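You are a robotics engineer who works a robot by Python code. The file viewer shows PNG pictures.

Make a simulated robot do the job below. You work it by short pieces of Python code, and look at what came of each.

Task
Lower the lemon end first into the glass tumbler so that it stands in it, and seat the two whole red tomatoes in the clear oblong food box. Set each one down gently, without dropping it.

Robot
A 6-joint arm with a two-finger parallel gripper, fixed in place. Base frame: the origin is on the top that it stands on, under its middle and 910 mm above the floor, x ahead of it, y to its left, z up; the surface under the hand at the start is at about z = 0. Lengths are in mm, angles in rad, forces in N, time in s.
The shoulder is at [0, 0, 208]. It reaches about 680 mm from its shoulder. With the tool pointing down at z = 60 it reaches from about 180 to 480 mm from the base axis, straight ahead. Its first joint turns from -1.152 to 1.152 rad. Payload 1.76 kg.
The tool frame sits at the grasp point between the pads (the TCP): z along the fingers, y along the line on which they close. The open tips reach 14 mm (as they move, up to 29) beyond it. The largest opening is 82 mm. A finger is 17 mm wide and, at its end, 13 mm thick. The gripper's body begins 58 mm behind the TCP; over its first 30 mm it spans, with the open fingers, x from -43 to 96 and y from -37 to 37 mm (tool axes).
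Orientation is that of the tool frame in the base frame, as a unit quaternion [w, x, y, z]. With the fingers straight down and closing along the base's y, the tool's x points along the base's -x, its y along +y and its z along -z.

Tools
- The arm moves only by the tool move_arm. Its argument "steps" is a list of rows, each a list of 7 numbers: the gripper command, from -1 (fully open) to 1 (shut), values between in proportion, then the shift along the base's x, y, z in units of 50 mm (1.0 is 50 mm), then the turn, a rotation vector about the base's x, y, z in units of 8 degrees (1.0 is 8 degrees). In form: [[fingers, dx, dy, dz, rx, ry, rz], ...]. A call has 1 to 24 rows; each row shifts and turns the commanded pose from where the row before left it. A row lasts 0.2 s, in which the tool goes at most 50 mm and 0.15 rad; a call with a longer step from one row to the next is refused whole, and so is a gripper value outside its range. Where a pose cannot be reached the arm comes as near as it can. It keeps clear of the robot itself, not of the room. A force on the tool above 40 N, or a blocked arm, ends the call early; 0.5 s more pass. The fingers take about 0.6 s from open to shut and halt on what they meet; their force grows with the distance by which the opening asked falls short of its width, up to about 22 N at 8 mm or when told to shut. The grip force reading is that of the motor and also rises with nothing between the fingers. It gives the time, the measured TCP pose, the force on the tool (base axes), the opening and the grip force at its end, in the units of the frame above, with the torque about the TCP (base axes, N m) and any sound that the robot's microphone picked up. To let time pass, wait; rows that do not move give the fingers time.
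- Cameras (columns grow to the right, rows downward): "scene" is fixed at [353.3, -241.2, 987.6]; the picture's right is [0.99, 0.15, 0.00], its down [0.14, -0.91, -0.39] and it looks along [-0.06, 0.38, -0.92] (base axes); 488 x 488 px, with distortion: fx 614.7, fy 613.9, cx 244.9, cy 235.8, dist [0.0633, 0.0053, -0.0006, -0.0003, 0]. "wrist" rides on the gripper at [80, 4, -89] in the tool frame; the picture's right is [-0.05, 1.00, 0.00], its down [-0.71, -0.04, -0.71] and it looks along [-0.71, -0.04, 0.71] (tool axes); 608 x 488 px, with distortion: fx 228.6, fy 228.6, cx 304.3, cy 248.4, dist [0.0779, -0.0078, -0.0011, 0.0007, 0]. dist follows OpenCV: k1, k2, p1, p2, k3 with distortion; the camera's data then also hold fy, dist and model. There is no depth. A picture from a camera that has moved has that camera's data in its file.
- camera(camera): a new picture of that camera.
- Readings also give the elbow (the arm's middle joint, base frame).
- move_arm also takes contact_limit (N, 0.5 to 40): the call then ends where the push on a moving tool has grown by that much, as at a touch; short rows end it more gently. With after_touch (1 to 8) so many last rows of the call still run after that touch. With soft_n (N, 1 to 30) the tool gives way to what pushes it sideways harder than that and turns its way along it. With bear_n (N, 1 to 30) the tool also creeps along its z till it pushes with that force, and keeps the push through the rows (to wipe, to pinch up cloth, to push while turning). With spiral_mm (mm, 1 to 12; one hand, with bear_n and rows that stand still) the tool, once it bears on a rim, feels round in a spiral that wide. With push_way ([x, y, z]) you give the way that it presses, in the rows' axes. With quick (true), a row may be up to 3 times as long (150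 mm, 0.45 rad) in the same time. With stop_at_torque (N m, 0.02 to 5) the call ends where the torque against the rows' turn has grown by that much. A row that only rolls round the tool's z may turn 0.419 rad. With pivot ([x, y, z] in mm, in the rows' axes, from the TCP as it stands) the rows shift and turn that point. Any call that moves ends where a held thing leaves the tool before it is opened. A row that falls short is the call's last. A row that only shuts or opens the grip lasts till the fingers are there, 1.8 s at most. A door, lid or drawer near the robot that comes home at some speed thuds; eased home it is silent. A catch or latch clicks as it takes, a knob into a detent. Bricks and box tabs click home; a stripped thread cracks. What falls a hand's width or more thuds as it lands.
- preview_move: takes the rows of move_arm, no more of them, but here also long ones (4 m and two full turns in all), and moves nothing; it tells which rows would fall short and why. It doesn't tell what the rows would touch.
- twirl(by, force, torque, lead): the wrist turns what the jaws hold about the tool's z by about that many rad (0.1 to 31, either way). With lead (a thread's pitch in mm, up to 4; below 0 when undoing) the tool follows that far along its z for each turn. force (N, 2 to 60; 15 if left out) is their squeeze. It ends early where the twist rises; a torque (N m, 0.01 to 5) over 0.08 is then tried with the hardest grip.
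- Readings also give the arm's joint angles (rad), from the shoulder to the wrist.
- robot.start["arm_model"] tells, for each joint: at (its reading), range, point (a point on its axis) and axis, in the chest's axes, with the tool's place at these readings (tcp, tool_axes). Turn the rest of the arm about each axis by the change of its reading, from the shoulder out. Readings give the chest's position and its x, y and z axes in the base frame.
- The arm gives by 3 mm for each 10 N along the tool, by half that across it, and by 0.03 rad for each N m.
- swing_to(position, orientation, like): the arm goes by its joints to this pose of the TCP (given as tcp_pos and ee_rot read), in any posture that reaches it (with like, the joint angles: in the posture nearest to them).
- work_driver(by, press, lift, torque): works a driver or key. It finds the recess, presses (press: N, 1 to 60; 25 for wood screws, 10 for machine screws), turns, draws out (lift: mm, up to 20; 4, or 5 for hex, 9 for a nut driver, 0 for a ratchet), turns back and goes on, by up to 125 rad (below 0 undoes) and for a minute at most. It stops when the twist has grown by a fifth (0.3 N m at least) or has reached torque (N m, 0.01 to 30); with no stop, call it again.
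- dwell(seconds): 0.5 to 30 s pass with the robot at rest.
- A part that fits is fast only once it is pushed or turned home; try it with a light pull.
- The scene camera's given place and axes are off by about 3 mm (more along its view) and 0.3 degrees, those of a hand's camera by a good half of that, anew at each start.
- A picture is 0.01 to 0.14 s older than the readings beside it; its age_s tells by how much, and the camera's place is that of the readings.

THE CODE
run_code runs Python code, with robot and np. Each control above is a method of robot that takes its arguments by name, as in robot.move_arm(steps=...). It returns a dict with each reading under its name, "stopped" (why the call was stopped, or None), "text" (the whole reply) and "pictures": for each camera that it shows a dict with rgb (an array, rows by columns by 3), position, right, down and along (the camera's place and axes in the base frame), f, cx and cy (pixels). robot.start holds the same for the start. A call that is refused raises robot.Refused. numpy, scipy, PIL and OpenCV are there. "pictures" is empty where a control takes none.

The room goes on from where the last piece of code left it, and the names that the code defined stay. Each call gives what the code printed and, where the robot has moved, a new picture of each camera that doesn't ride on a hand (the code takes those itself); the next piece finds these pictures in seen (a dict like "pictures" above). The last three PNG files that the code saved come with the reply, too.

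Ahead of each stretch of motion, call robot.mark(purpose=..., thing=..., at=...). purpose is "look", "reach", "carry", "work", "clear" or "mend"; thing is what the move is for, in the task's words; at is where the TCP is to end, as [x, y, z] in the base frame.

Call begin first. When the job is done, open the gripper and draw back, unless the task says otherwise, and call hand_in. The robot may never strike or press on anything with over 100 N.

Request:
begin()

```text
The code runs in /workdir/runs/start0.
time_s: 0.0
tcp_pos: [192.2, 194.5, 283.4]
ee_rot: [0.0, 0.0, 1.0, 0.0]
contact_force: [-0.1, -0.9, 0.2]
moment: [0.0, -0.02, 0.0]
grip_width: 81.5
gripper_force: 0.0
joint angles: [-0.791, 0.003, 0.0, 1.51, 0.0, 1.628, 0.791]
elbow: [19.9, 15.5, 436.0]
chest position: [-0.8, 0.7, 208.4]
chest axes: [[1.0, 0.0004, 0.0], [-0.0004, 1.0, 0.0], [0.0, 0.0, 1.0]]
at 0 s; pictures: scene
```

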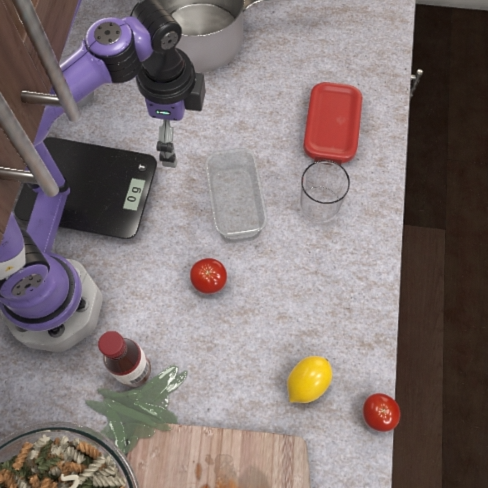

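```python
import cv2, json
from PIL import Image
print(robot.start.keys())
print(robot.start['arm_model'])
print(robot.start['text'])
S=robot.start['pictures']['scene']
print({k:v for k,v in S.items() if k!='rgb'})
w=robot.camera(camera='wrist')
W0=w['pictures']['wrist']
print({k:v for k,v in W0.items() if k!='rgb'})
Image.fromarray(S['rgb']).resize((1464,1464),Image.LANCZOS).save('s.png')
Image.fromarray(W0['rgb']).resize((1216,976),Image.LANCZOS).save('w.png')
```

```text
dict_keys(['stopped', 'text', 'time_s', 'tcp_pos', 'ee_rot', 'contact_force', 'moment', 'grip_width', 'gripper_force', 'joint angles', 'elbow', 'chest position', 'chest axes', 'pictures', 'arm_model'])
{'at': [-0.79151, 0.00384, 0.0, 1.50954, 0.00017, 1.62752, 0.79098], 'range': [[-1.11701, 1.11701], [-1.46608, 2.05949], [0.0, 0.0], [0.03491, 2.56563], [-1.46608, 1.46608], [-2.00713, 2.00713], [-3.00197, 3.00197]], 'point': [[0.0, 0.0, -108.0], [0.0, 0.0, 0.0], [0.2, 0.2, 69.1], [18.0, 18.3, 230.3], [156.0, 157.9, 266.4], [192.2, 194.5, 269.3], [192.2, 194.5, 208.3]], 'axis': [[0.0, 0.0, -1.0], [-0.7114, 0.7028, 0.0], [0.0, 0.0, 0.0], [-0.7114, 0.7028, 0.0], [0.0403, 0.0408, -0.9984], [-0.7113, 0.7029, 0.0], [0.0004, 0.0004, -1.0]], 'slides': [False, False, False, False, False, False, False], 'tcp': [192.2, 194.6, 74.9], 'tool_axes': [[-1.0, -0.0004, -0.0004], [-0.0004, 1.0, 0.0004], [0.0004, 0.0004, -1.0]]}
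time_s: 0.0
tcp_pos: [192.2, 194.5, 283.4]
ee_rot: [0.0, 0.0, 1.0, 0.0]
contact_force: [-0.1, -0.9, 0.2]
moment: [0.0, -0.02, 0.0]
grip_width: 81.5
gripper_force: 0.0
joint angles: [-0.791, 0.003, 0.0, 1.51, 0.0, 1.628, 0.791]
elbow: [19.9, 15.5, 436.0]
chest position: [-0.8, 0.7, 208.4]
chest axes: [[1.0, 0.0004, 0.0], [-0.0004, 1.0, 0.0], [0.0, 0.0, 1.0]]
{'position': array([ 353.3, -241.2,  987.6]), 'right': array([0.9892, 0.1463, 0.    ]), 'down': array([ 0.135 , -0.9128, -0.3855]), 'along': array([-0.0564,  0.3813, -0.9227]), 'f': 614.7, 'cx': 244.9, 'cy': 235.8, 'fy': 613.9, 'dist': array([ 0.0633,  0.0053, -0.0006, -0.0003,  0.    ]), 'model': 'radial', 'age_s': 0.039}
{'position': array([113.4, 199.8, 371.2]), 'right': array([0.0524, 0.9986, 0.0015]), 'down': array([ 0.7063, -0.0381,  0.707 ]), 'along': array([ 0.706 , -0.0359, -0.7073]), 'f': 228.6, 'cx': 304.3, 'cy': 248.4, 'fy': 228.6, 'dist': array([ 0.0779, -0.0078, -0.0011,  0.0007,  0.    ]), 'model': 'radial', 'age_s': 0.056}
at 0 s; pictures: s.png, w.png
```

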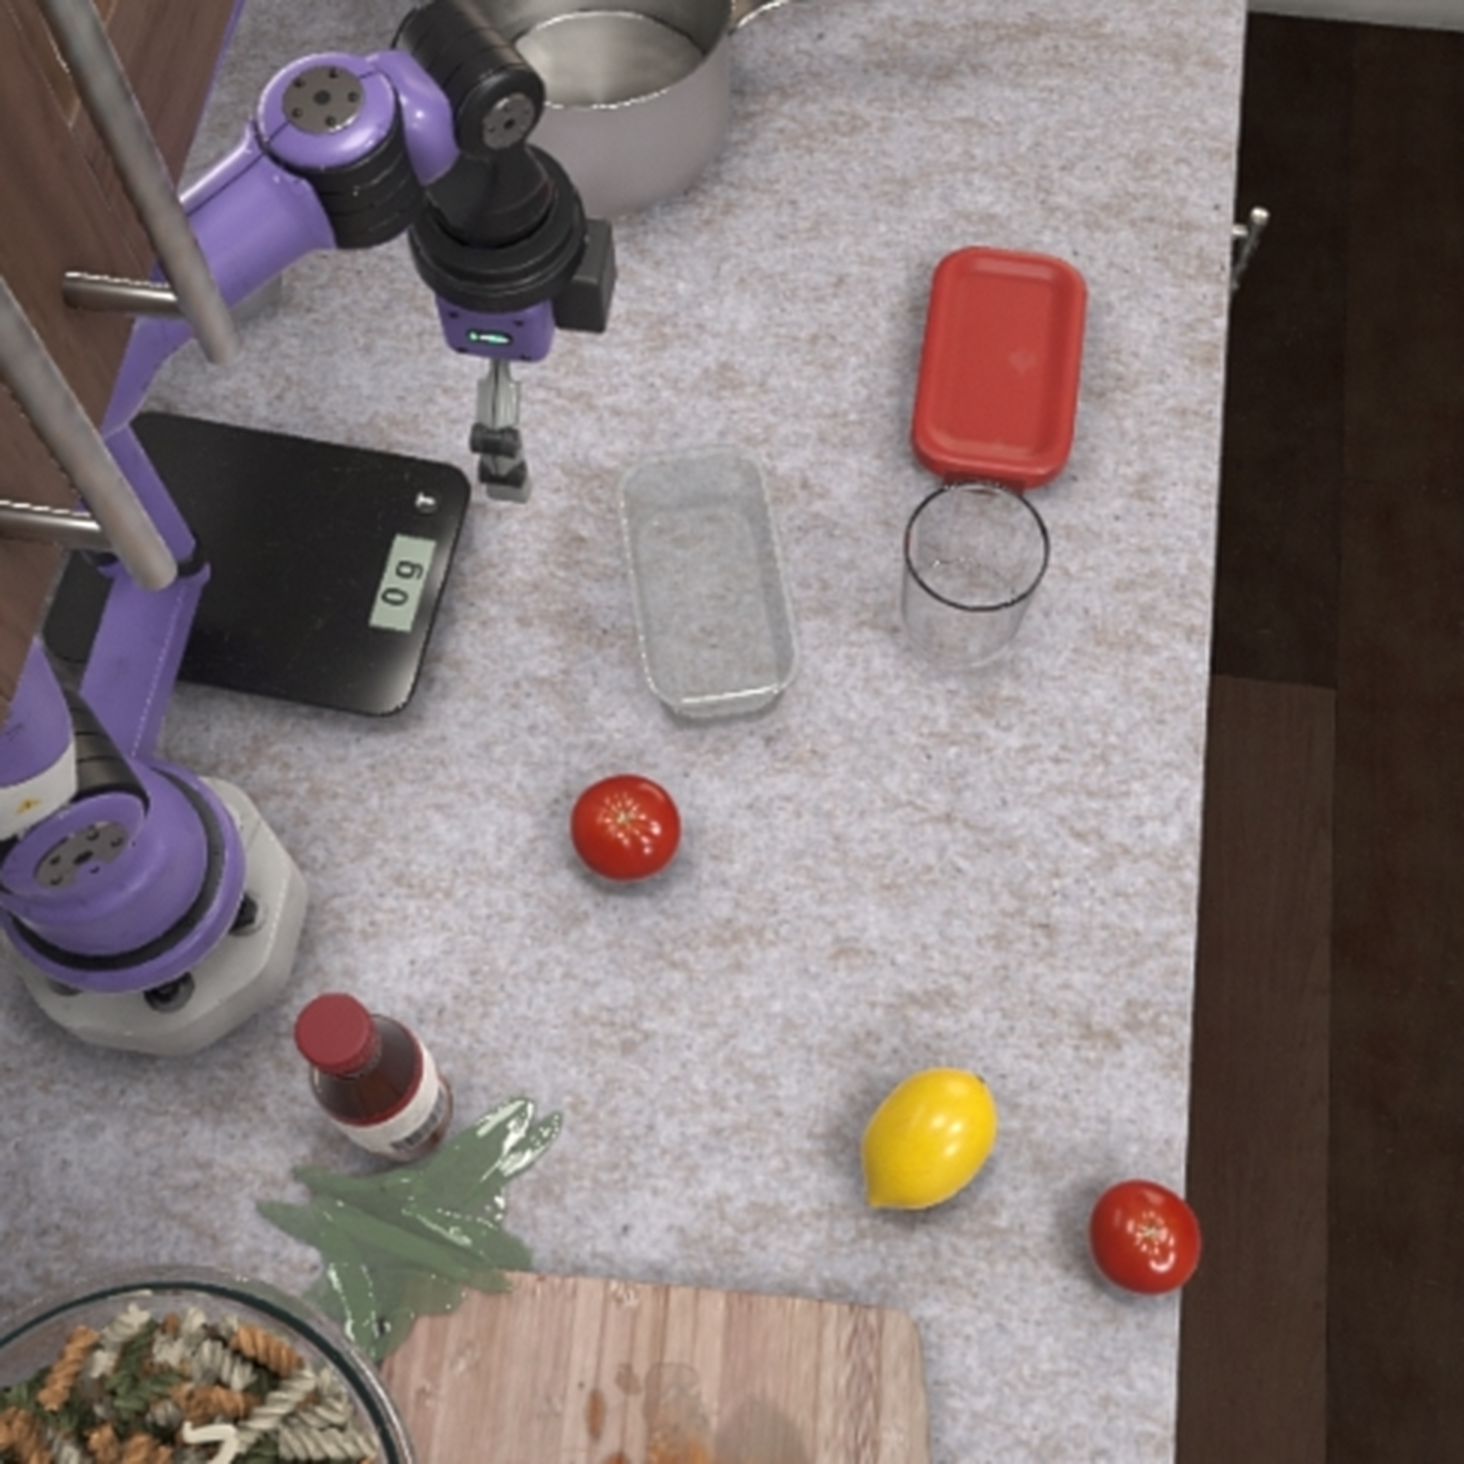

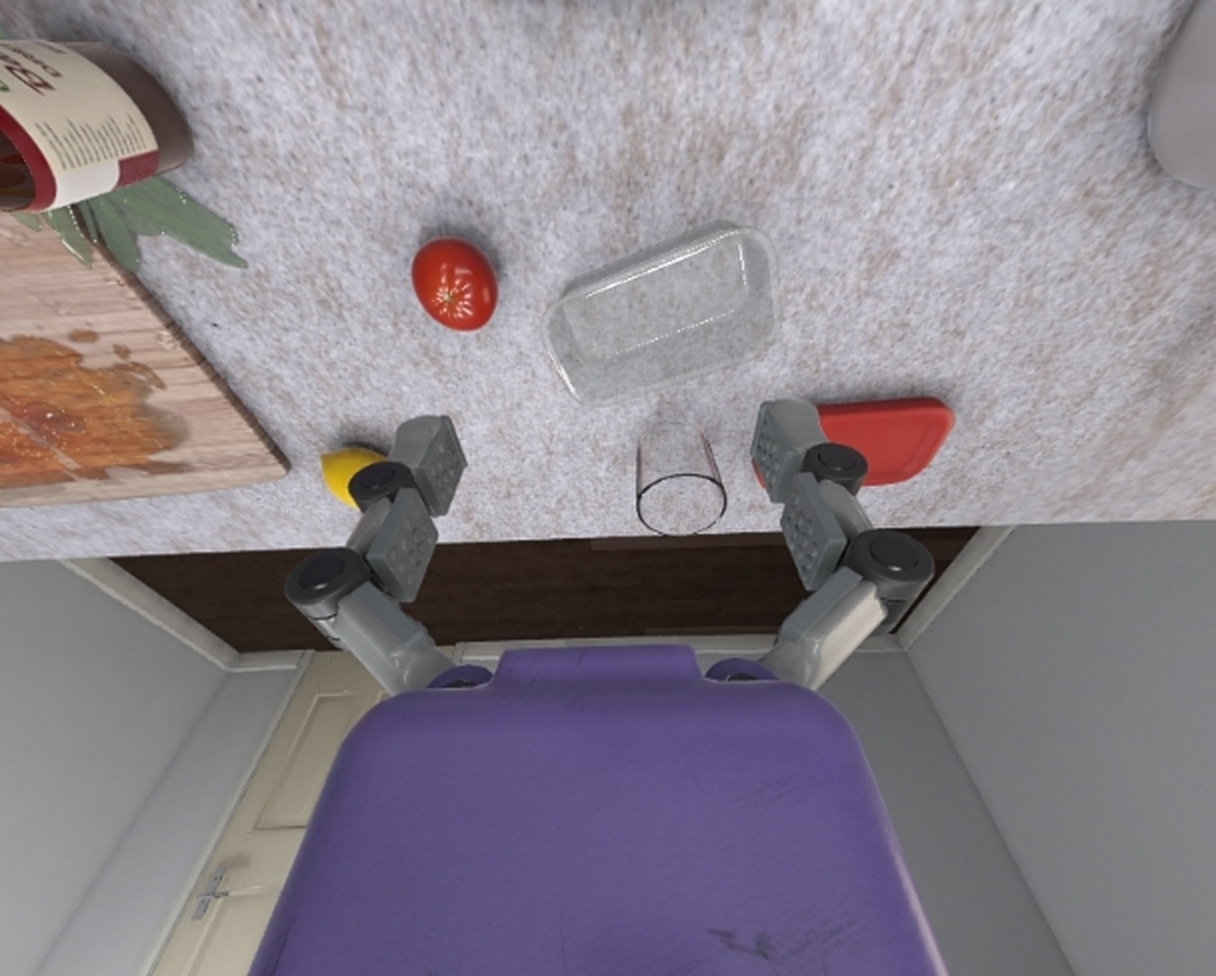

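```python
from scipy.spatial.transform import Rotation as Rot
from scipy.optimize import least_squares
def K(P): return np.array([[P['f'],0,P['cx']],[0,P['fy'],P['cy']],[0,0,1.]])
def RC(P): return np.array([P['right'],P['down'],P['along']])
def ray(P,uv):
    uv=np.asarray(uv,float).reshape(-1,1,2)
    n=cv2.undistortPointsIter(uv,K(P),P['dist'],None,None,(3,100,1e-9)).reshape(-1,2)
    d=np.c_[n,np.ones(len(n))]@RC(P)
    return d/np.linalg.norm(d,axis=1)[:,None]
def proj(P,X):
    X=np.asarray(X,float).reshape(-1,3)
    c=(X-P['position'])@RC(P).T
    uv,_=cv2.projectPoints(c,np.zeros(3),np.zeros(3),K(P),P['dist'])
    return uv.reshape(-1,2)
def onz(P,uv,z):
    d=ray(P,uv); t=(z-P['position'][2])/d[:,2]
    return P['position']+d*t[:,None]
def tri(obs):
    A=np.zeros((3,3));b=np.zeros(3)
    for P,uv in obs:
        d=ray(P,uv)[0]; M=np.eye(3)-np.outer(d,d); A+=M;b+=M@P['position']
    X=np.linalg.solve(A,b)
    return X,[np.round(proj(P,X)[0]-uv,2) for P,uv in obs]
def crop(P,x0,y0,x1,y1,s,name,curves=(),grid=10,contrast=1):
    im=P['rgb'][y0:y1,x0:x1]
    im=cv2.resize(im,None,fx=s,fy=s,interpolation=cv2.INTER_CUBIC)
    if contrast!=1:
        m=im.mean(); im=np.clip((im-m)*contrast+m,0,255).astype(np.uint8)
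    im=np.ascontiguousarray(im)
    f=lambda u,v:(int(round((u-x0+.5)*s-.5)),int(round((v-y0+.5)*s-.5)))
    if grid:
        for u in range((x0//grid+1)*grid,x1,grid):
            cv2.line(im,(f(u,0)[0],0),(f(u,0)[0],8),(0,0,0),1); cv2.putText(im,str(u),(f(u,0)[0]-12,20),0,.4,(0,0,0),1)
        for v in range((y0//grid+1)*grid,y1,grid):
            cv2.line(im,(0,f(0,v)[1]),(8,f(0,v)[1]),(0,0,0),1); cv2.putText(im,str(v),(10,f(0,v)[1]+4),0,.4,(0,0,0),1)
        for u in range((x0//grid+1)*grid,x1,grid):
            for v in range((y0//grid+1)*grid,y1,grid):
                cv2.circle(im,f(u,v),1,(0,0,255),-1)
    for c in curves:
        for u,v in c: cv2.circle(im,f(u,v),1,(0,255,0),-1)
    if name: Image.fromarray(im).save(name)
    return im
def avgpic(cam,n=6):
    Ps=[robot.camera(camera=cam)['pictures'][cam] for _ in range(n)]
    P=dict(Ps[-1]); P['rgb']=np.mean([p['rgb'] for p in Ps],0).round().astype(np.uint8); return P
S0=avgpic('scene'); W0=avgpic('wrist')
crop(S0,190,135,365,250,8,'a.png',contrast=1.6)
crop(W0,260,100,400,280,7,'b.png',contrast=1.6)
crop(S0,270,340,415,445,9,'c.png')
print(robot.camera(camera='wrist')['text'])
```

```text
taken
at 0 s; pictures: a.png, b.png, c.png
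```

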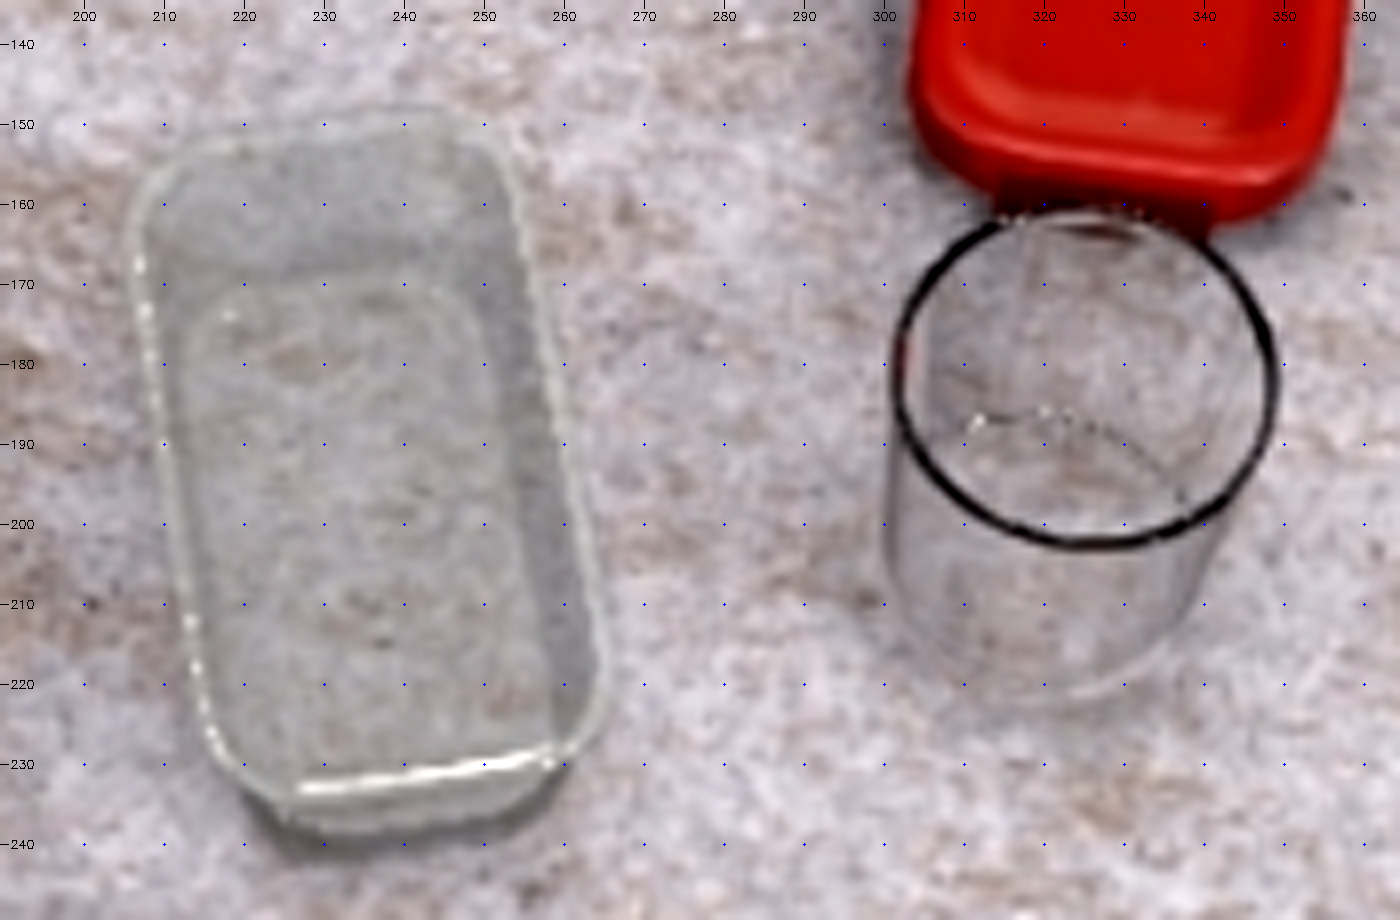

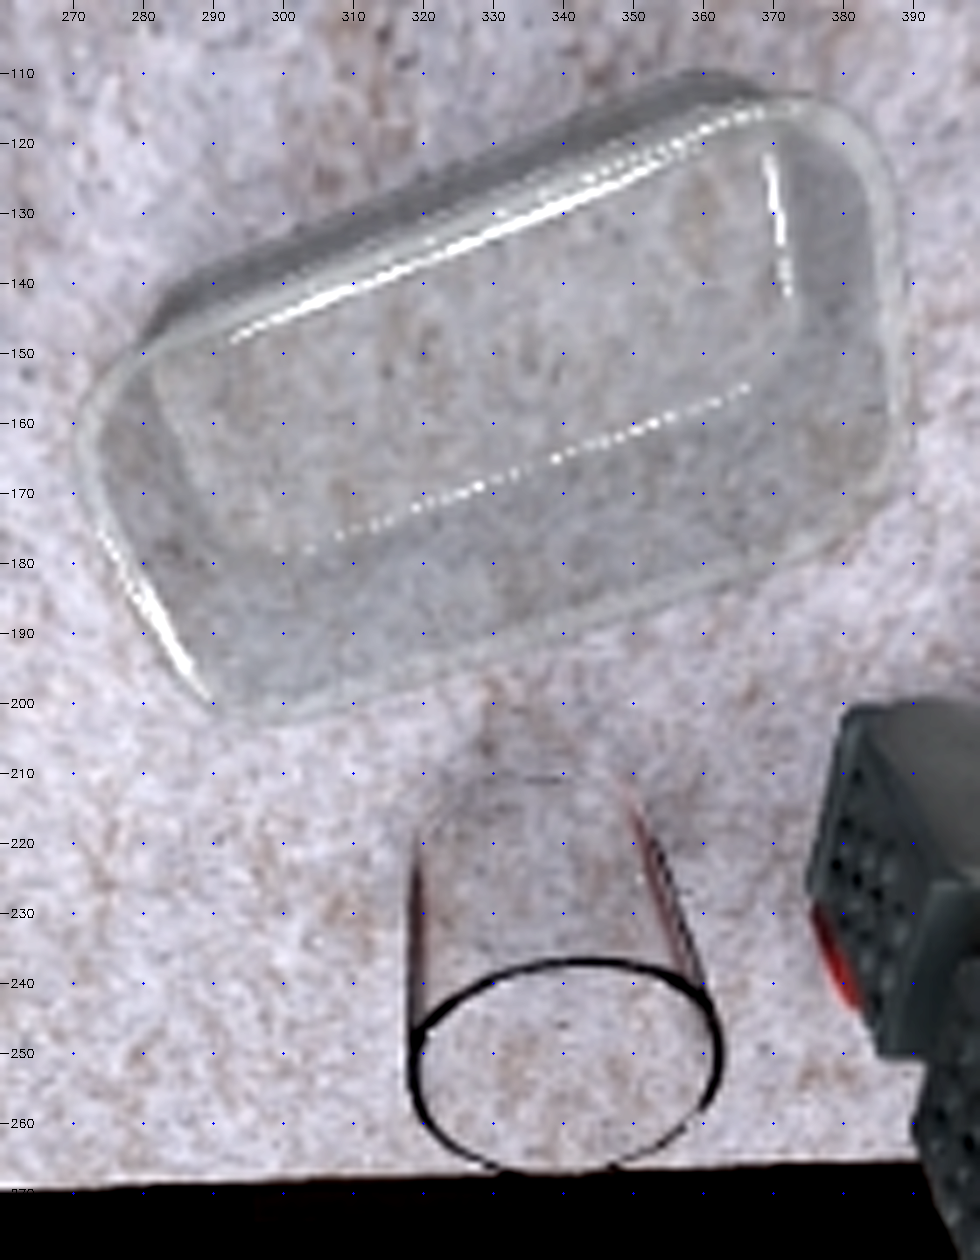

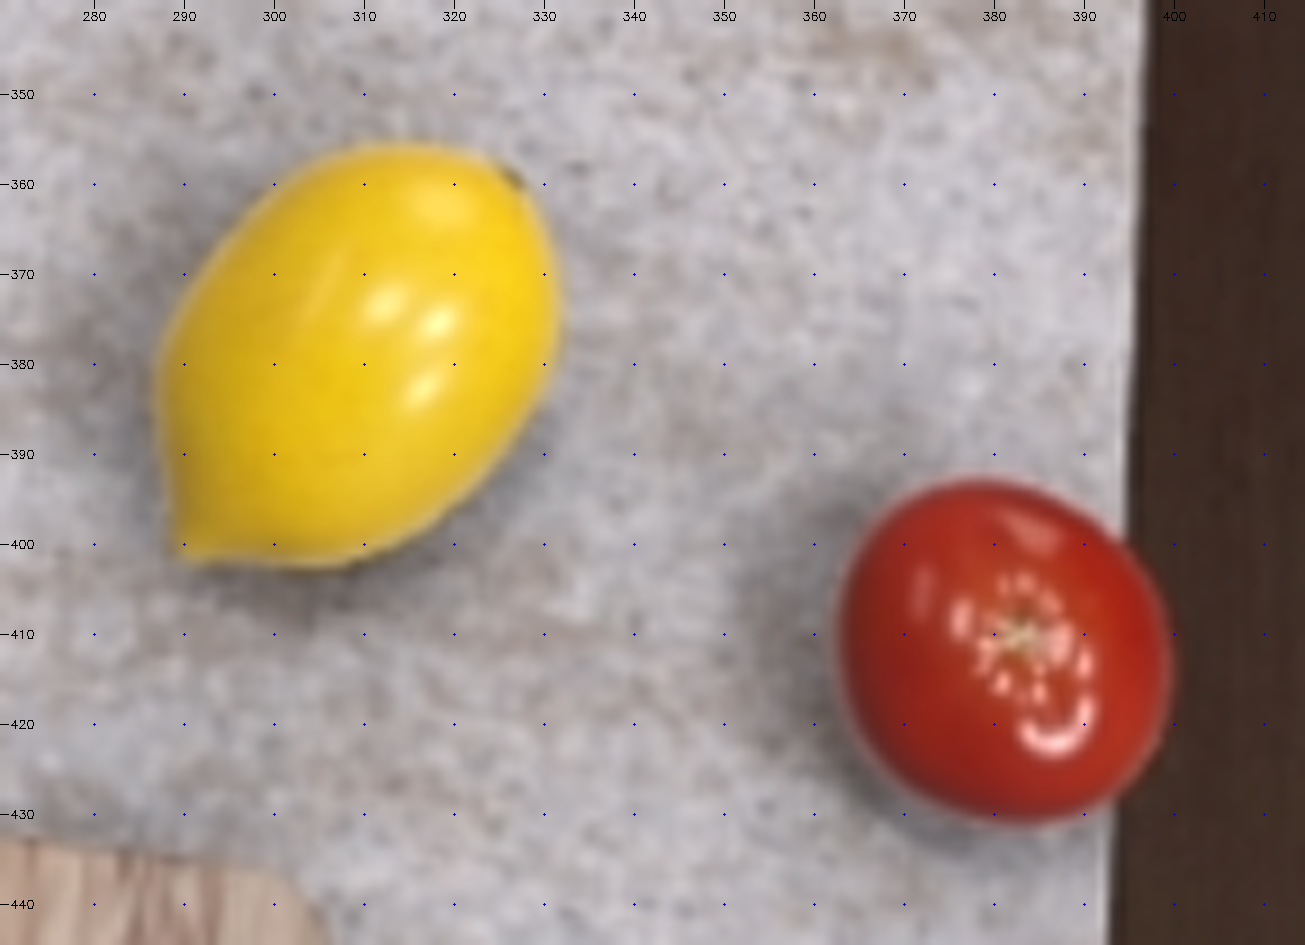

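```python
def c2p(pts,x0,y0,s): 
    p=np.array(pts,float); return np.c_[(p[:,0]+.5)/s-.5+x0,(p[:,1]+.5)/s-.5+y0]
gS=c2p([(898,380),(908,325),(935,275),(985,232),(1210,248),(1250,300),(1272,380),(1258,450),(1222,502),(1160,535),(1090,544),(1020,531),(960,497),(915,445)],190,135,8)
gW=c2p([(413,1065),(425,1025),(470,988),(530,966),(590,961),(650,968),(697,994),(718,1050),(706,1102),(660,1146),(615,1166),(490,1166),(450,1146),(422,1112)],260,100,7)
def res(p):
    return np.r_[np.linalg.norm(onz(S0,gS,p[2])[:,:2]-p[:2],axis=1)-p[3],np.linalg.norm(onz(W0,gW,p[2])[:,:2]-p[:2],axis=1)-p[3]]
r=least_squares(res,[400,200,90,35]); print('glass',r.x,np.round(r.fun,1))
G=r.x
def rr(p,c,a,L,Wd,rad):
    q=(p-c)@np.array([[np.cos(a),-np.sin(a)],[np.sin(a),np.cos(a)]])
    d=np.abs(q)-np.array([L/2-rad,Wd/2-rad])
    return np.linalg.norm(np.maximum(d,0),axis=1)+np.minimum(d.max(1),0)-rad
bS=c2p([(139,262),(150,355),(168,480),(190,620),(205,715),(228,765),(275,793),(320,790),(420,780),(520,763),(575,745),(603,690),(593,600),(570,470),(545,340),(520,210),(495,140),(430,113),(330,125),(230,141),(170,165),(140,210)],190,135,8)
bW=c2p([(85,430),(100,510),(140,590),(190,675),(235,714),(300,711),(420,672),(560,630),(700,585),(820,545),(880,495),(898,420),(890,300),(882,190),(850,125),(790,102),(720,125),(600,170),(480,218),(340,275),(200,332),(120,375)],260,100,7)
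def res(p):
    return np.r_[rr(onz(S0,bS,p[2])[:,:2],p[:2],*p[3:]),rr(onz(W0,bW,p[2])[:,:2],p[:2],*p[3:])]
r=least_squares(res,[270,210,50,1.8,150,85,20]); print('box',r.x,np.degrees(r.x[3]),np.round(r.fun,1))
B=r.x
def mask(P,kind):
    h=cv2.cvtColor(P['rgb'],cv2.COLOR_RGB2HSV).astype(int)
    if kind=='y': return ((h[...,0]>17)&(h[...,0]<35)&(h[...,1]>110)).astype(np.uint8)
    return (((h[...,0]<10)|(h[...,0]>170))&(h[...,1]>120)&(h[...,2]>75)).astype(np.uint8)
def contour(P,kind,uv,s=4):
    Q=dict(P); Q['rgb']=cv2.resize(P['rgb'],None,fx=s,fy=s,interpolation=cv2.INTER_CUBIC)
    cs,_=cv2.findContours(mask(Q,kind),cv2.RETR_EXTERNAL,cv2.CHAIN_APPROX_NONE)
    c=max(cs,key=lambda c:cv2.pointPolygonTest(c,(float(uv[0]*s),float(uv[1]*s)),True))
    return (c[:,0,:]+.5)/s-.5
for n,k,uv,z in [('lemon','y',(310,380),29),('t1','r',(208,276),26),('t2','r',(381,412),26)]:
    c=contour(S0,k,uv); p=onz(S0,c,z)[:,:2].astype(np.float32)
    print(n,cv2.fitEllipse(p),cv2.minAreaRect(p))
print('ends',onz(S0,[(289,401.5),(326.8,359)],29))
c1=contour(S0,'r',(208,276)); c2=contour(W0,'r',(228,142))
print(tri([(S0,np.array(cv2.fitEllipse(c1.astype(np.float32))[0])),(W0,np.array(cv2.fitEllipse(c2.astype(np.float32))[0]))]))
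print('t1 top',tri([(S0,np.array([208,272])),(W0,np.array([224,148.5]))]))
print('lemon tip',tri([(S0,np.array([289,401.5])),(W0,np.array([160.5,228]))]))
print('edge',onz(S0,[(415,10),(392,480)],0), onz(W0,[(100,275.5),(500,262.5)],0))
print('bottle',onz(S0,[(130,365)],0),[onz(S0,[(111,343)],z) for z in (140,160,180,200)])
th=np.linspace(0,2*np.pi,60)
circ=lambda c,r,z:np.c_[c[0]+r*np.cos(th),c[1]+r*np.sin(th),np.full_like(th,z)]
crop(S0,190,135,365,250,8,'a.png',contrast=1.6,curves=[proj(S0,circ(G,G[3],G[2])),proj(S0,circ(G,34,0))],grid=0)
crop(W0,140,100,400,280,5,'b.png',contrast=1.2,curves=[proj(W0,circ(G,G[3],G[2])),proj(W0,circ(G,34,0))])
```

```text
glass [415.48720159 249.09486602  83.60929672  39.48506281] [-0.2 -1.2 -1.4 -1.1  0.  -1.2 -1.6 -1.   0.2  0.2  0.1  0.3  0.4  0.5
 -0.5  1.   0.5 -0.1 -0.3  1.   1.4 -0.2  0.7  1.3  1.5  0.6  0.  -0.9]
box [266.96581018 228.48613246  48.24787131   1.86971493 158.33876174
  86.07601885  21.17715539] 107.12677456879786 [-1.1 -0.5 -0.4 -0.7 -0.9 -0.5 -0.1 -1.  -0.1 -0.8  0.1 -1.  -0.8 -0.7
 -1.  -1.3 -0.5 -0.5 -0.6 -1.3 -2.2 -2.1  0.4  1.2  1.  -0.6  1.2  0.4
  0.2  0.9  1.   1.1  1.2  0.3  0.9  1.2  1.3  1.5  0.7  1.3  1.4  1.2
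  0.8 -0.4]
lemon ((427.0811767578125, -66.4416732788086), (56.86445617675781, 81.72174072265625), 145.12222290039062) ((427.5265197753906, -65.91344451904297), (69.62931823730469, 68.86551666259766), 11.351801872253418)
t1 ((244.7984161376953, 77.4212875366211), (58.169525146484375, 60.65727233886719), 45.4835090637207) ((244.85421752929688, 77.54468536376953), (58.484107971191406, 59.90981674194336), 18.289852142333984)
t2 ((540.1753540039062, -98.01691436767578), (53.26701354980469, 56.84815979003906), 87.70883178710938) ((540.2450561523438, -98.28705596923828), (53.19633483886719, 56.267662048339844), 80.26051330566406)
ends [[ 400.51305907 -104.40940898   29.        ]
 [ 451.07642756  -32.06741526   29.        ]]
(array([242.19005847,  79.95429819,  14.26812698]), [array([-0.9 ,  0.48]), array([0.92, 0.96])])
t1 top (array([243.55199251,  79.42098928,  34.15963929]), [array([-0.71,  0.39]), array([0.76, 0.76])])
lemon tip (array([ 401.13616739, -101.98800784,   10.44259309]), [array([-0.21,  0.16]), array([0.2, 0.1])])
edge [[ 5.61150291e+02  7.07974926e+02  1.13686838e-13]
 [ 5.65131498e+02 -1.88521930e+02  0.00000000e+00]] [[ 551.51648618 -325.58317619    0.        ]
 [ 555.41709785  633.53035238    0.        ]]
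bottle [[144.54828511 -80.90387536   0.        ]] [array([[141.46631008, -77.69399108, 140.        ]]), array([[146.46474543, -81.55208474, 160.        ]]), array([[151.46318077, -85.41017839, 180.        ]]), array([[156.46161612, -89.26827204, 200.        ]])]
at 0 s; pictures: a.png, b.png
```

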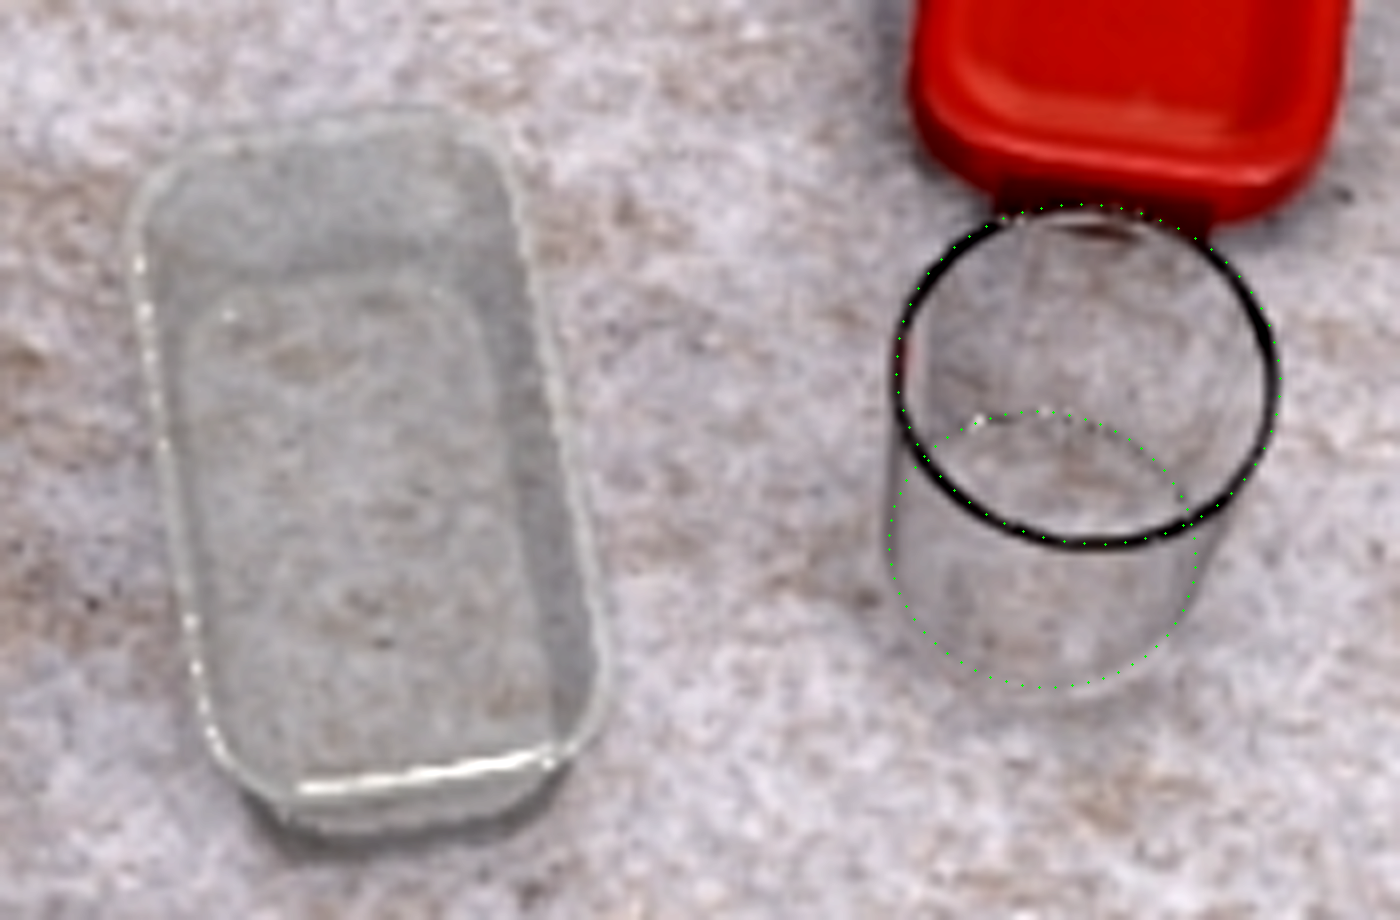

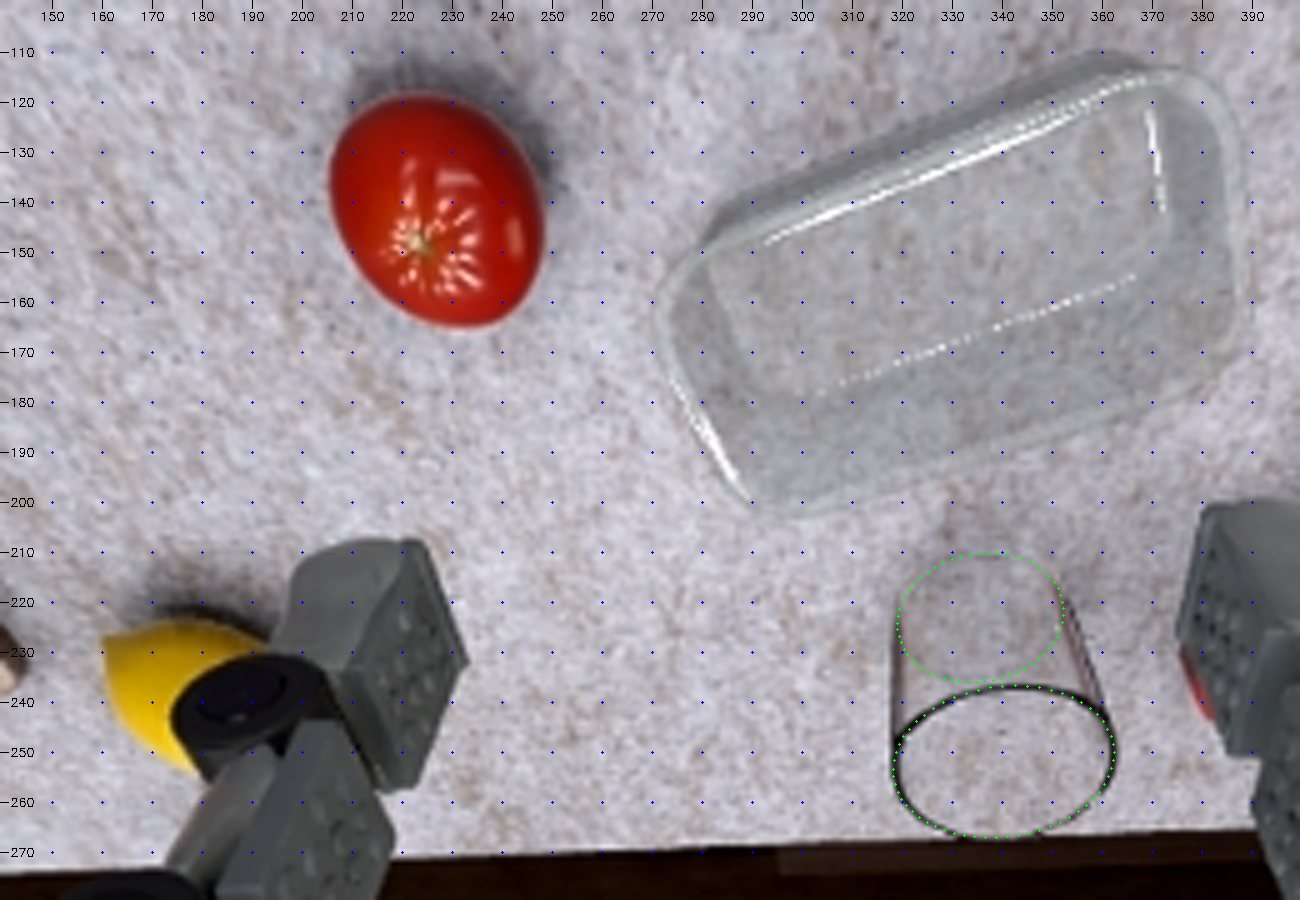

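```python
def Rq(q): return Rot.from_quat([q[1],q[2],q[3],q[0]]).as_matrix()
p0=np.array(robot.start['tcp_pos']); R0=Rq(robot.start['ee_rot'])
def toolcam(P,p,R):
    Q=dict(P); Q['position']=R.T@(P['position']-p)
    for k in('right','down','along'): Q[k]=R.T@P[k]
    return Q
WT=toolcam(W0,p0,R0); print(WT['position'],RC(WT))
def ortho(P,o,eu,ev,nu,nv,step):
    U,V=np.meshgrid(np.arange(nu)*step,np.arange(nv)*step)
    X=np.asarray(o,float)+U[...,None]*np.asarray(eu,float)+V[...,None]*np.asarray(ev,float)
    c=(X.reshape(-1,3)-P['position'])@RC(P).T
    x=c[:,0]/c[:,2];y=c[:,1]/c[:,2];r2=x*x+y*y;k1,k2,p1,p2,k3=P['dist']
    f=1+k1*r2+k2*r2*r2
    u=(x*f+2*p1*x*y+p2*(r2+2*x*x))*P['f']+P['cx']; v=(y*f+p1*(r2+2*y*y)+2*p2*x*y)*P['fy']+P['cy']
    bad=(c[:,2]<=0)|(r2>4); u[bad]=-10
    return cv2.remap(P['rgb'],u.reshape(nv,nu).astype(np.float32),v.reshape(nv,nu).astype(np.float32),cv2.INTER_CUBIC)
def fingerview(WT,name,x=8.5,z1=40):
    n=int((z1+60)*10)
    im=ortho(WT,[x,-70,z1],[0,1,0],[0,0,-1],1400,n,.1).copy()
    for y in range(-70,71,10):
        cv2.line(im,((y+70)*10,0),((y+70)*10,n),(0,255,0),1); cv2.putText(im,str(y),((y+70)*10+2,12),0,.45,(255,0,0),1)
    for z in range(-60,z1+1,10):
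        cv2.line(im,(0,(z1-z)*10),(1400,(z1-z)*10),(0,255,0),1); cv2.putText(im,str(z),(2,(z1-z)*10-2),0,.45,(255,0,0),1)
    Image.fromarray(im).save(name)
fingerview(WT,'a.png')
crop(S0,125,50,215,180,9,'b.png')
a=ortho(S0,[100,-150,0],[0,1,0],[1,0,0],700,480,1); b=ortho(W0,[100,-150,0],[0,1,0],[1,0,0],700,480,1)
Image.fromarray(np.vstack([a,b])).save('c.png')
```

```text
[ 78.8   5.3 -87.8] [[-0.0524  0.9986 -0.0015]
 [-0.7063 -0.0381 -0.707 ]
 [-0.706  -0.0359  0.7073]]
at 0 s; pictures: a.png, b.png, c.png
```

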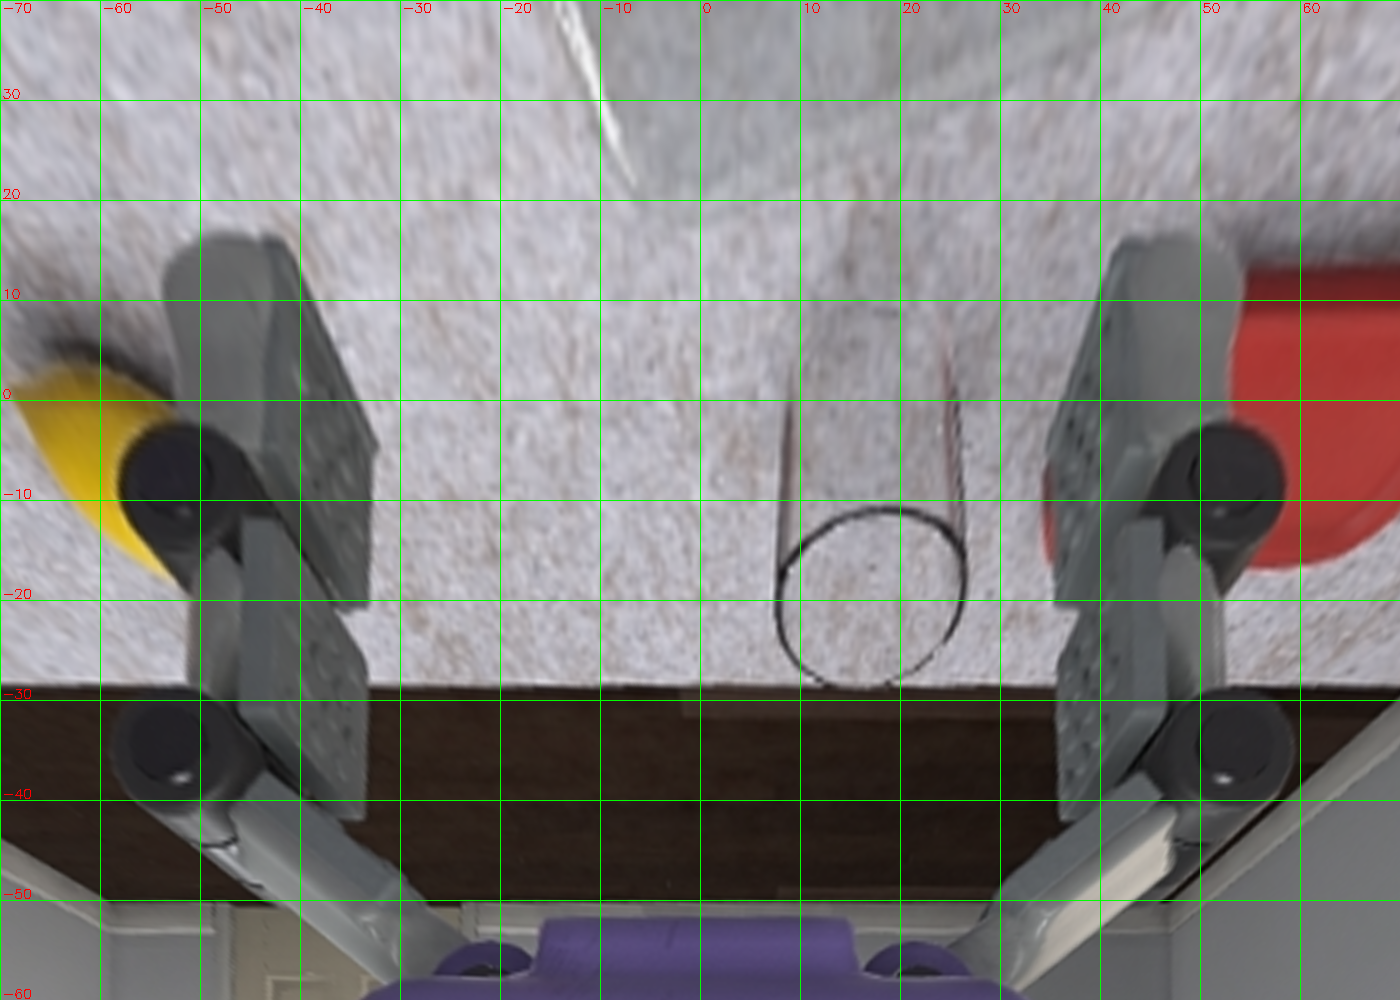

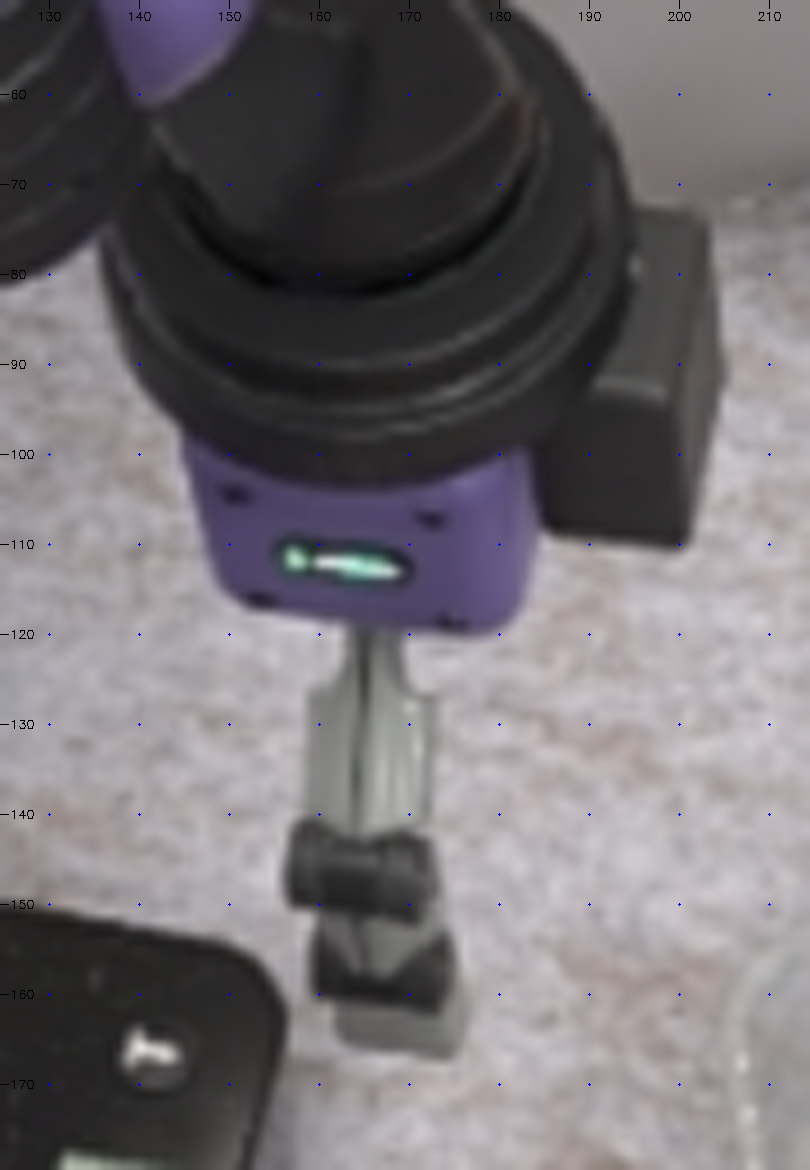

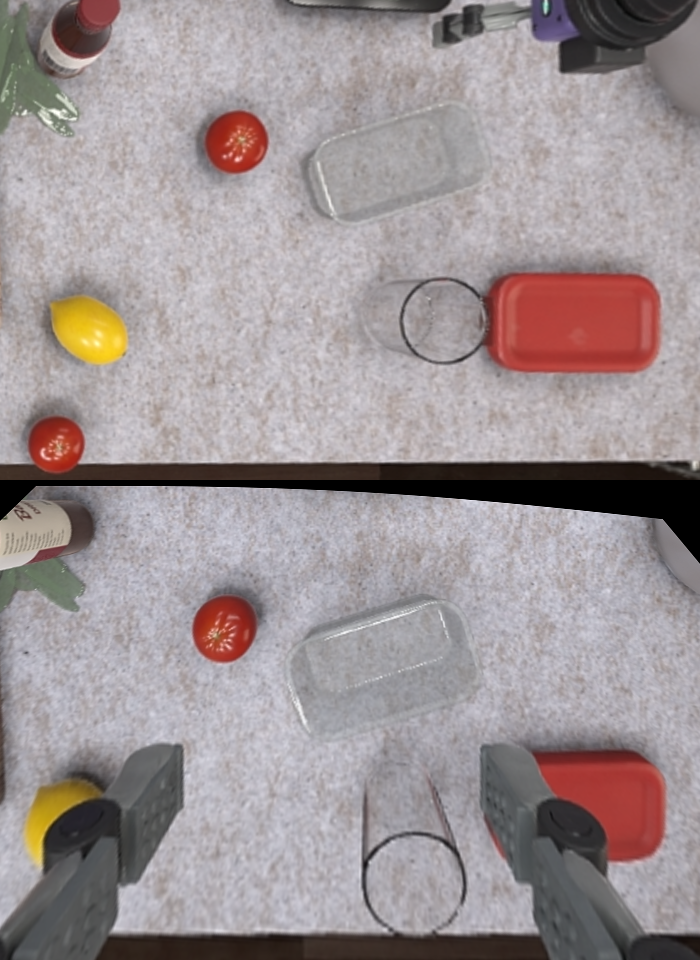

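```python
def hp(im):
    g=cv2.cvtColor(im,cv2.COLOR_RGB2GRAY).astype(np.float32)
    return cv2.GaussianBlur(g,(0,0),1.3)-cv2.GaussianBlur(g,(0,0),7)
def match(Pa,Pb,excl=None,h=20,sr=14,thr=.6,step=25):
    o=[60,-250,0]
    A=ortho(Pa,o,[0,1,0],[1,0,0],900,520,1);Bm=ortho(Pb,o,[0,1,0],[1,0,0],900,520,1)
    a=hp(A);b=hp(Bm);out=[]
    for i in range(h+sr,490-h,step):
        for j in range(h+sr,900-h-sr,step):
            if i+h+sr>=520: continue
            ta=a[i-h:i+h,j-h:j+h]
            pa=A[i-h:i+h,j-h:j+h].astype(int); pb=Bm[i-h:i+h,j-h:j+h].astype(int)
            if pa.min()<85 or pb.min()<70: continue
            X=np.array([o[0]+i,o[1]+j,0.])
            if excl is not None and excl(X): continue
            m=cv2.matchTemplate(b[i-h-sr:i+h+sr,j-h-sr:j+h+sr],ta,cv2.TM_CCOEFF_NORMED)
            _,mx,_,(u,v)=cv2.minMaxLoc(m)
            if mx<thr or min(u,v)==0 or max(u,v)==2*sr: continue
            du=.5*(m[v,u-1]-m[v,u+1])/(m[v,u-1]-2*m[v,u]+m[v,u+1]); dv=.5*(m[v-1,u]-m[v+1,u])/(m[v-1,u]-2*m[v,u]+m[v+1,u])
            Y=X+[v+dv-sr,u+du-sr,0]
            out.append((proj(Pa,X)[0],proj(Pb,Y)[0],X,Y,mx))
    return out
excl=lambda X: rr(X[None,:2],B[:2],*B[3:])[0]<35 or np.linalg.norm(X[:2]-G[:2]-[30,20])<95
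M0=match(S0,W0,excl); print(len(M0))
for m in M0[::8]: print(m[2][:2],np.round(m[3]-m[2],1)[:2],round(m[4],2))
def adj(P,d):
    Q=dict(P); Rc=RC(P); Q['position']=P['position']+d[:3]@Rc
    Rn=Rot.from_rotvec(d[3:6]).as_matrix()@Rc
    Q['right'],Q['down'],Q['along']=Rn; return Q
sS=np.r_[2,2,4,[np.radians(.2)]*3]; sW=np.r_[1.2,1.2,2,[np.radians(.15)]*3]
ua=np.array([m[0] for m in M0]);ub=np.array([m[1] for m in M0])
for sz in (0.01,3,10):
    def res(p):
        e=(onz(adj(S0,p[:6]),ua,p[12])-onz(adj(W0,p[6:12]),ub,p[12]))[:,:2].ravel()/.4
        return np.r_[e,p[:6]/sS,p[6:12]/sW,p[12]/sz]
    r=least_squares(res,np.zeros(13),x_scale=np.r_[sS,sW,sz]); print(sz,np.round(r.x[:3],1),np.round(np.degrees(r.x[3:6]),2),np.round(r.x[6:9],1),np.round(np.degrees(r.x[9:12]),2),r.x[12],np.std(r.fun[:-13])*.4,np.sum(r.fun[-13:]**2))
    print(toolcam(adj(W0,r.x[6:12]),p0,R0)['position'])
```

```text
231
[144. -16.] [-5.4  5.7] 0.81
[144. 184.] [-4.7  5.3] 0.86
[169. 109.] [-5.3  5.2] 0.97
[169. 309.] [-4.9  5.2] 0.78
[194. 134.] [-5.3  5.2] 0.96
[194. 484.] [-4.9  5.6] 0.78
[219. 409.] [-5.   5.2] 0.97
[244. -91.] [-5.8  5.2] 0.74
[244. 434.] [-4.9  5. ] 0.98
[269. -41.] [-6.3  5.4] 0.95
[269. 484.] [-4.8  5.1] 0.97
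[294. -16.] [-6.4  5.3] 0.96
[294. 509.] [-5.  5.] 0.98
[319. -16.] [-6.7  5.1] 0.98
[319. 384.] [-5.4  4.5] 0.95
[319. 584.] [-4.8  5.1] 0.97
[344.   9.] [-7.3  5. ] 0.88
[344. 334.] [-5.8  4.2] 0.93
[344. 534.] [-5.1  4.7] 0.97
[369.  59.] [-6.9  4.7] 0.97
[369. 559.] [-5.2  4.6] 0.97
[394. 159.] [-6.8  4.2] 0.95
[419.  84.] [-7.3  4.3] 0.96
[444.  59.] [-7.6  4.5] 0.94
[444. 609.] [-5.4  4.1] 0.96
[469. 559.] [-5.8  3.6] 0.95
[494. 109.] [-7.9  4. ] 0.97
[ 519. -166.] [-9.5  5.9] 0.8
[519. 184.] [-7.9  3.3] 0.78
0.01 [-7.6  4.4 71.1] [-0.77 -0.5   0.1 ] [-0.5 -5.3 26. ] [ 0.13 -0.64 -0.15] 0.0011730891081503322 1.5872473436409615 565.2616934210678
[ 64.18979778   4.10480831 -65.62853623]
3 [-17.2  -9.6  97.1] [-0.79 -0.39  0.18] [-5.2  5.6 13.3] [ 0.13 -0.7  -0.07] 38.298466773979555 1.4904121375539285 976.44686251844
[ 65.71901798  -0.56816196 -82.40452719]
10 [-22.  -16.4 109.9] [-0.8  -0.34  0.21] [-7.5 11.1  7. ] [ 0.13 -0.72 -0.04] 57.14927349119053 1.443141879610405 1155.5417792605465
[ 66.44650598  -2.86148462 -90.6605702 ]
at 0 s; pictures: none, as the robot has not moved
```

```python
def inl(M):
    X=np.array([m[2][:2] for m in M],np.float32);Y=np.array([m[3][:2] for m in M],np.float32)
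    H,k=cv2.findHomography(X,Y,cv2.RANSAC,.7)
    return [m for m,kk in zip(M,k.ravel()) if kk]
M0=inl(M0);print(len(M0))
ua=np.array([m[0] for m in M0]);ub=np.array([m[1] for m in M0])
for sz in (0.01,3):
    def res(p):
        e=(onz(adj(S0,p[:6]),ua,p[12])-onz(adj(W0,p[6:12]),ub,p[12]))[:,:2].ravel()/.4
        return np.r_[e,p[:6]/sS,p[6:12]/sW,p[12]/sz]
    r=least_squares(res,np.zeros(13),x_scale=np.r_[sS,sW,sz]); print(sz,np.round(r.x[:3],1),np.round(np.degrees(r.x[3:6]),2),np.round(r.x[6:9],1),np.round(np.degrees(r.x[9:12]),2),r.x[12],np.std(r.fun[:-13])*.4,np.sum(r.fun[-13:]**2))
    print(toolcam(adj(W0,r.x[6:12]),p0,R0)['position'])
    if sz<1: dS=r.x[:6].copy(); dW=r.x[6:12].copy()
Sa=adj(S0,dS);Wa=adj(W0,dW)
def res(p):
    return np.r_[np.linalg.norm(onz(Sa,gS,p[2])[:,:2]-p[:2],axis=1)-p[3],np.linalg.norm(onz(Wa,gW,p[2])[:,:2]-p[:2],axis=1)-p[3]]
r=least_squares(res,[400,200,90,35]); print('glass',r.x,np.std(r.fun)); G=r.x
def res(p):
    return np.r_[rr(onz(Sa,bS,p[2])[:,:2],p[:2],*p[3:]),rr(onz(Wa,bW,p[2])[:,:2],p[:2],*p[3:])]
r=least_squares(res,B); print('box',r.x,np.degrees(r.x[3]),np.std(r.fun)); B=r.x
for n,k,uv,z in [('lemon','y',(310,380),28),('t1','r',(208,276),25),('t2','r',(381,412),24)]:
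    c=contour(S0,k,uv); p=onz(Sa,c,z)[:,:2].astype(np.float32)
    print(n,cv2.fitEllipse(p))
print('ends',onz(Sa,[(289,401.5),(326.8,359)],28))
print(tri([(Sa,np.array(cv2.fitEllipse(c1.astype(np.float32))[0])),(Wa,np.array(cv2.fitEllipse(c2.astype(np.float32))[0]))]))
print('t1 top',tri([(Sa,np.array([208,272])),(Wa,np.array([224,148.5]))]))
print('lemon tip',tri([(Sa,np.array([289,401.5])),(Wa,np.array([160.5,228]))]))
crop(Sa,290,150,360,235,14,'a.png',contrast=2,curves=[proj(Sa,circ(G,G[3],G[2])),proj(Sa,circ(G,35,0))],grid=10)
crop(Wa,305,195,375,275,14,'b.png',contrast=2,curves=[proj(Wa,circ(G,G[3],G[2])),proj(Wa,circ(G,35,0))])
fingerview(toolcam(Wa,p0,R0),'c.png')
```

```text
225
0.01 [-2.1  3.2  3.5] [-0.51  0.03 -0.06] [ 1.1  1.1 -0.7] [ 0.17 -0.14  0.09] -1.3668924244139291e-05 0.12435633071452934 15.119106033890768
[ 78.4992852    6.35276845 -89.0530339 ]
3 [-2.   3.4  3.2] [-0.51  0.03 -0.06] [ 1.1  0.9 -0.6] [ 0.17 -0.14  0.09] -0.4749754360603321 0.12445254063721073 14.986850716365783
[ 78.48942941   6.41246478 -88.86173638]
glass [411.50385825 250.52666717  90.56008923  39.03424559] 0.7148135897244928
box [264.43408246 229.63621598  57.54855535   1.87061525 156.02416424
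  84.68708308  20.90870019] 107.1783591428184 0.6655675563314781
lemon ((423.14483642578125, -60.516151428222656), (56.757598876953125, 81.63583374023438), 145.1807861328125)
t1 ((241.16921997070312, 83.73489379882812), (58.18195343017578, 60.77539825439453), 43.68983459472656)
t2 ((536.0545654296875, -92.0034408569336), (53.2507438659668, 56.727317810058594), 88.1452407836914)
ends [[396.59307468 -98.43286868  28.        ]
 [447.13604862 -26.19155935  28.        ]]
(array([240.42721229,  83.52697128,  23.25083948]), [array([-0.41,  0.23]), array([0.43, 0.42])])
t1 top (array([241.76535382,  82.94882386,  42.5862337 ]), [array([-0.22,  0.14]), array([0.25, 0.21])])
lemon tip (array([397.89350973, -96.23285925,  17.68202898]), [array([ 0.57, -0.31]), array([-0.48, -0.37])])
at 0 s; pictures: a.png, b.png, c.png
```

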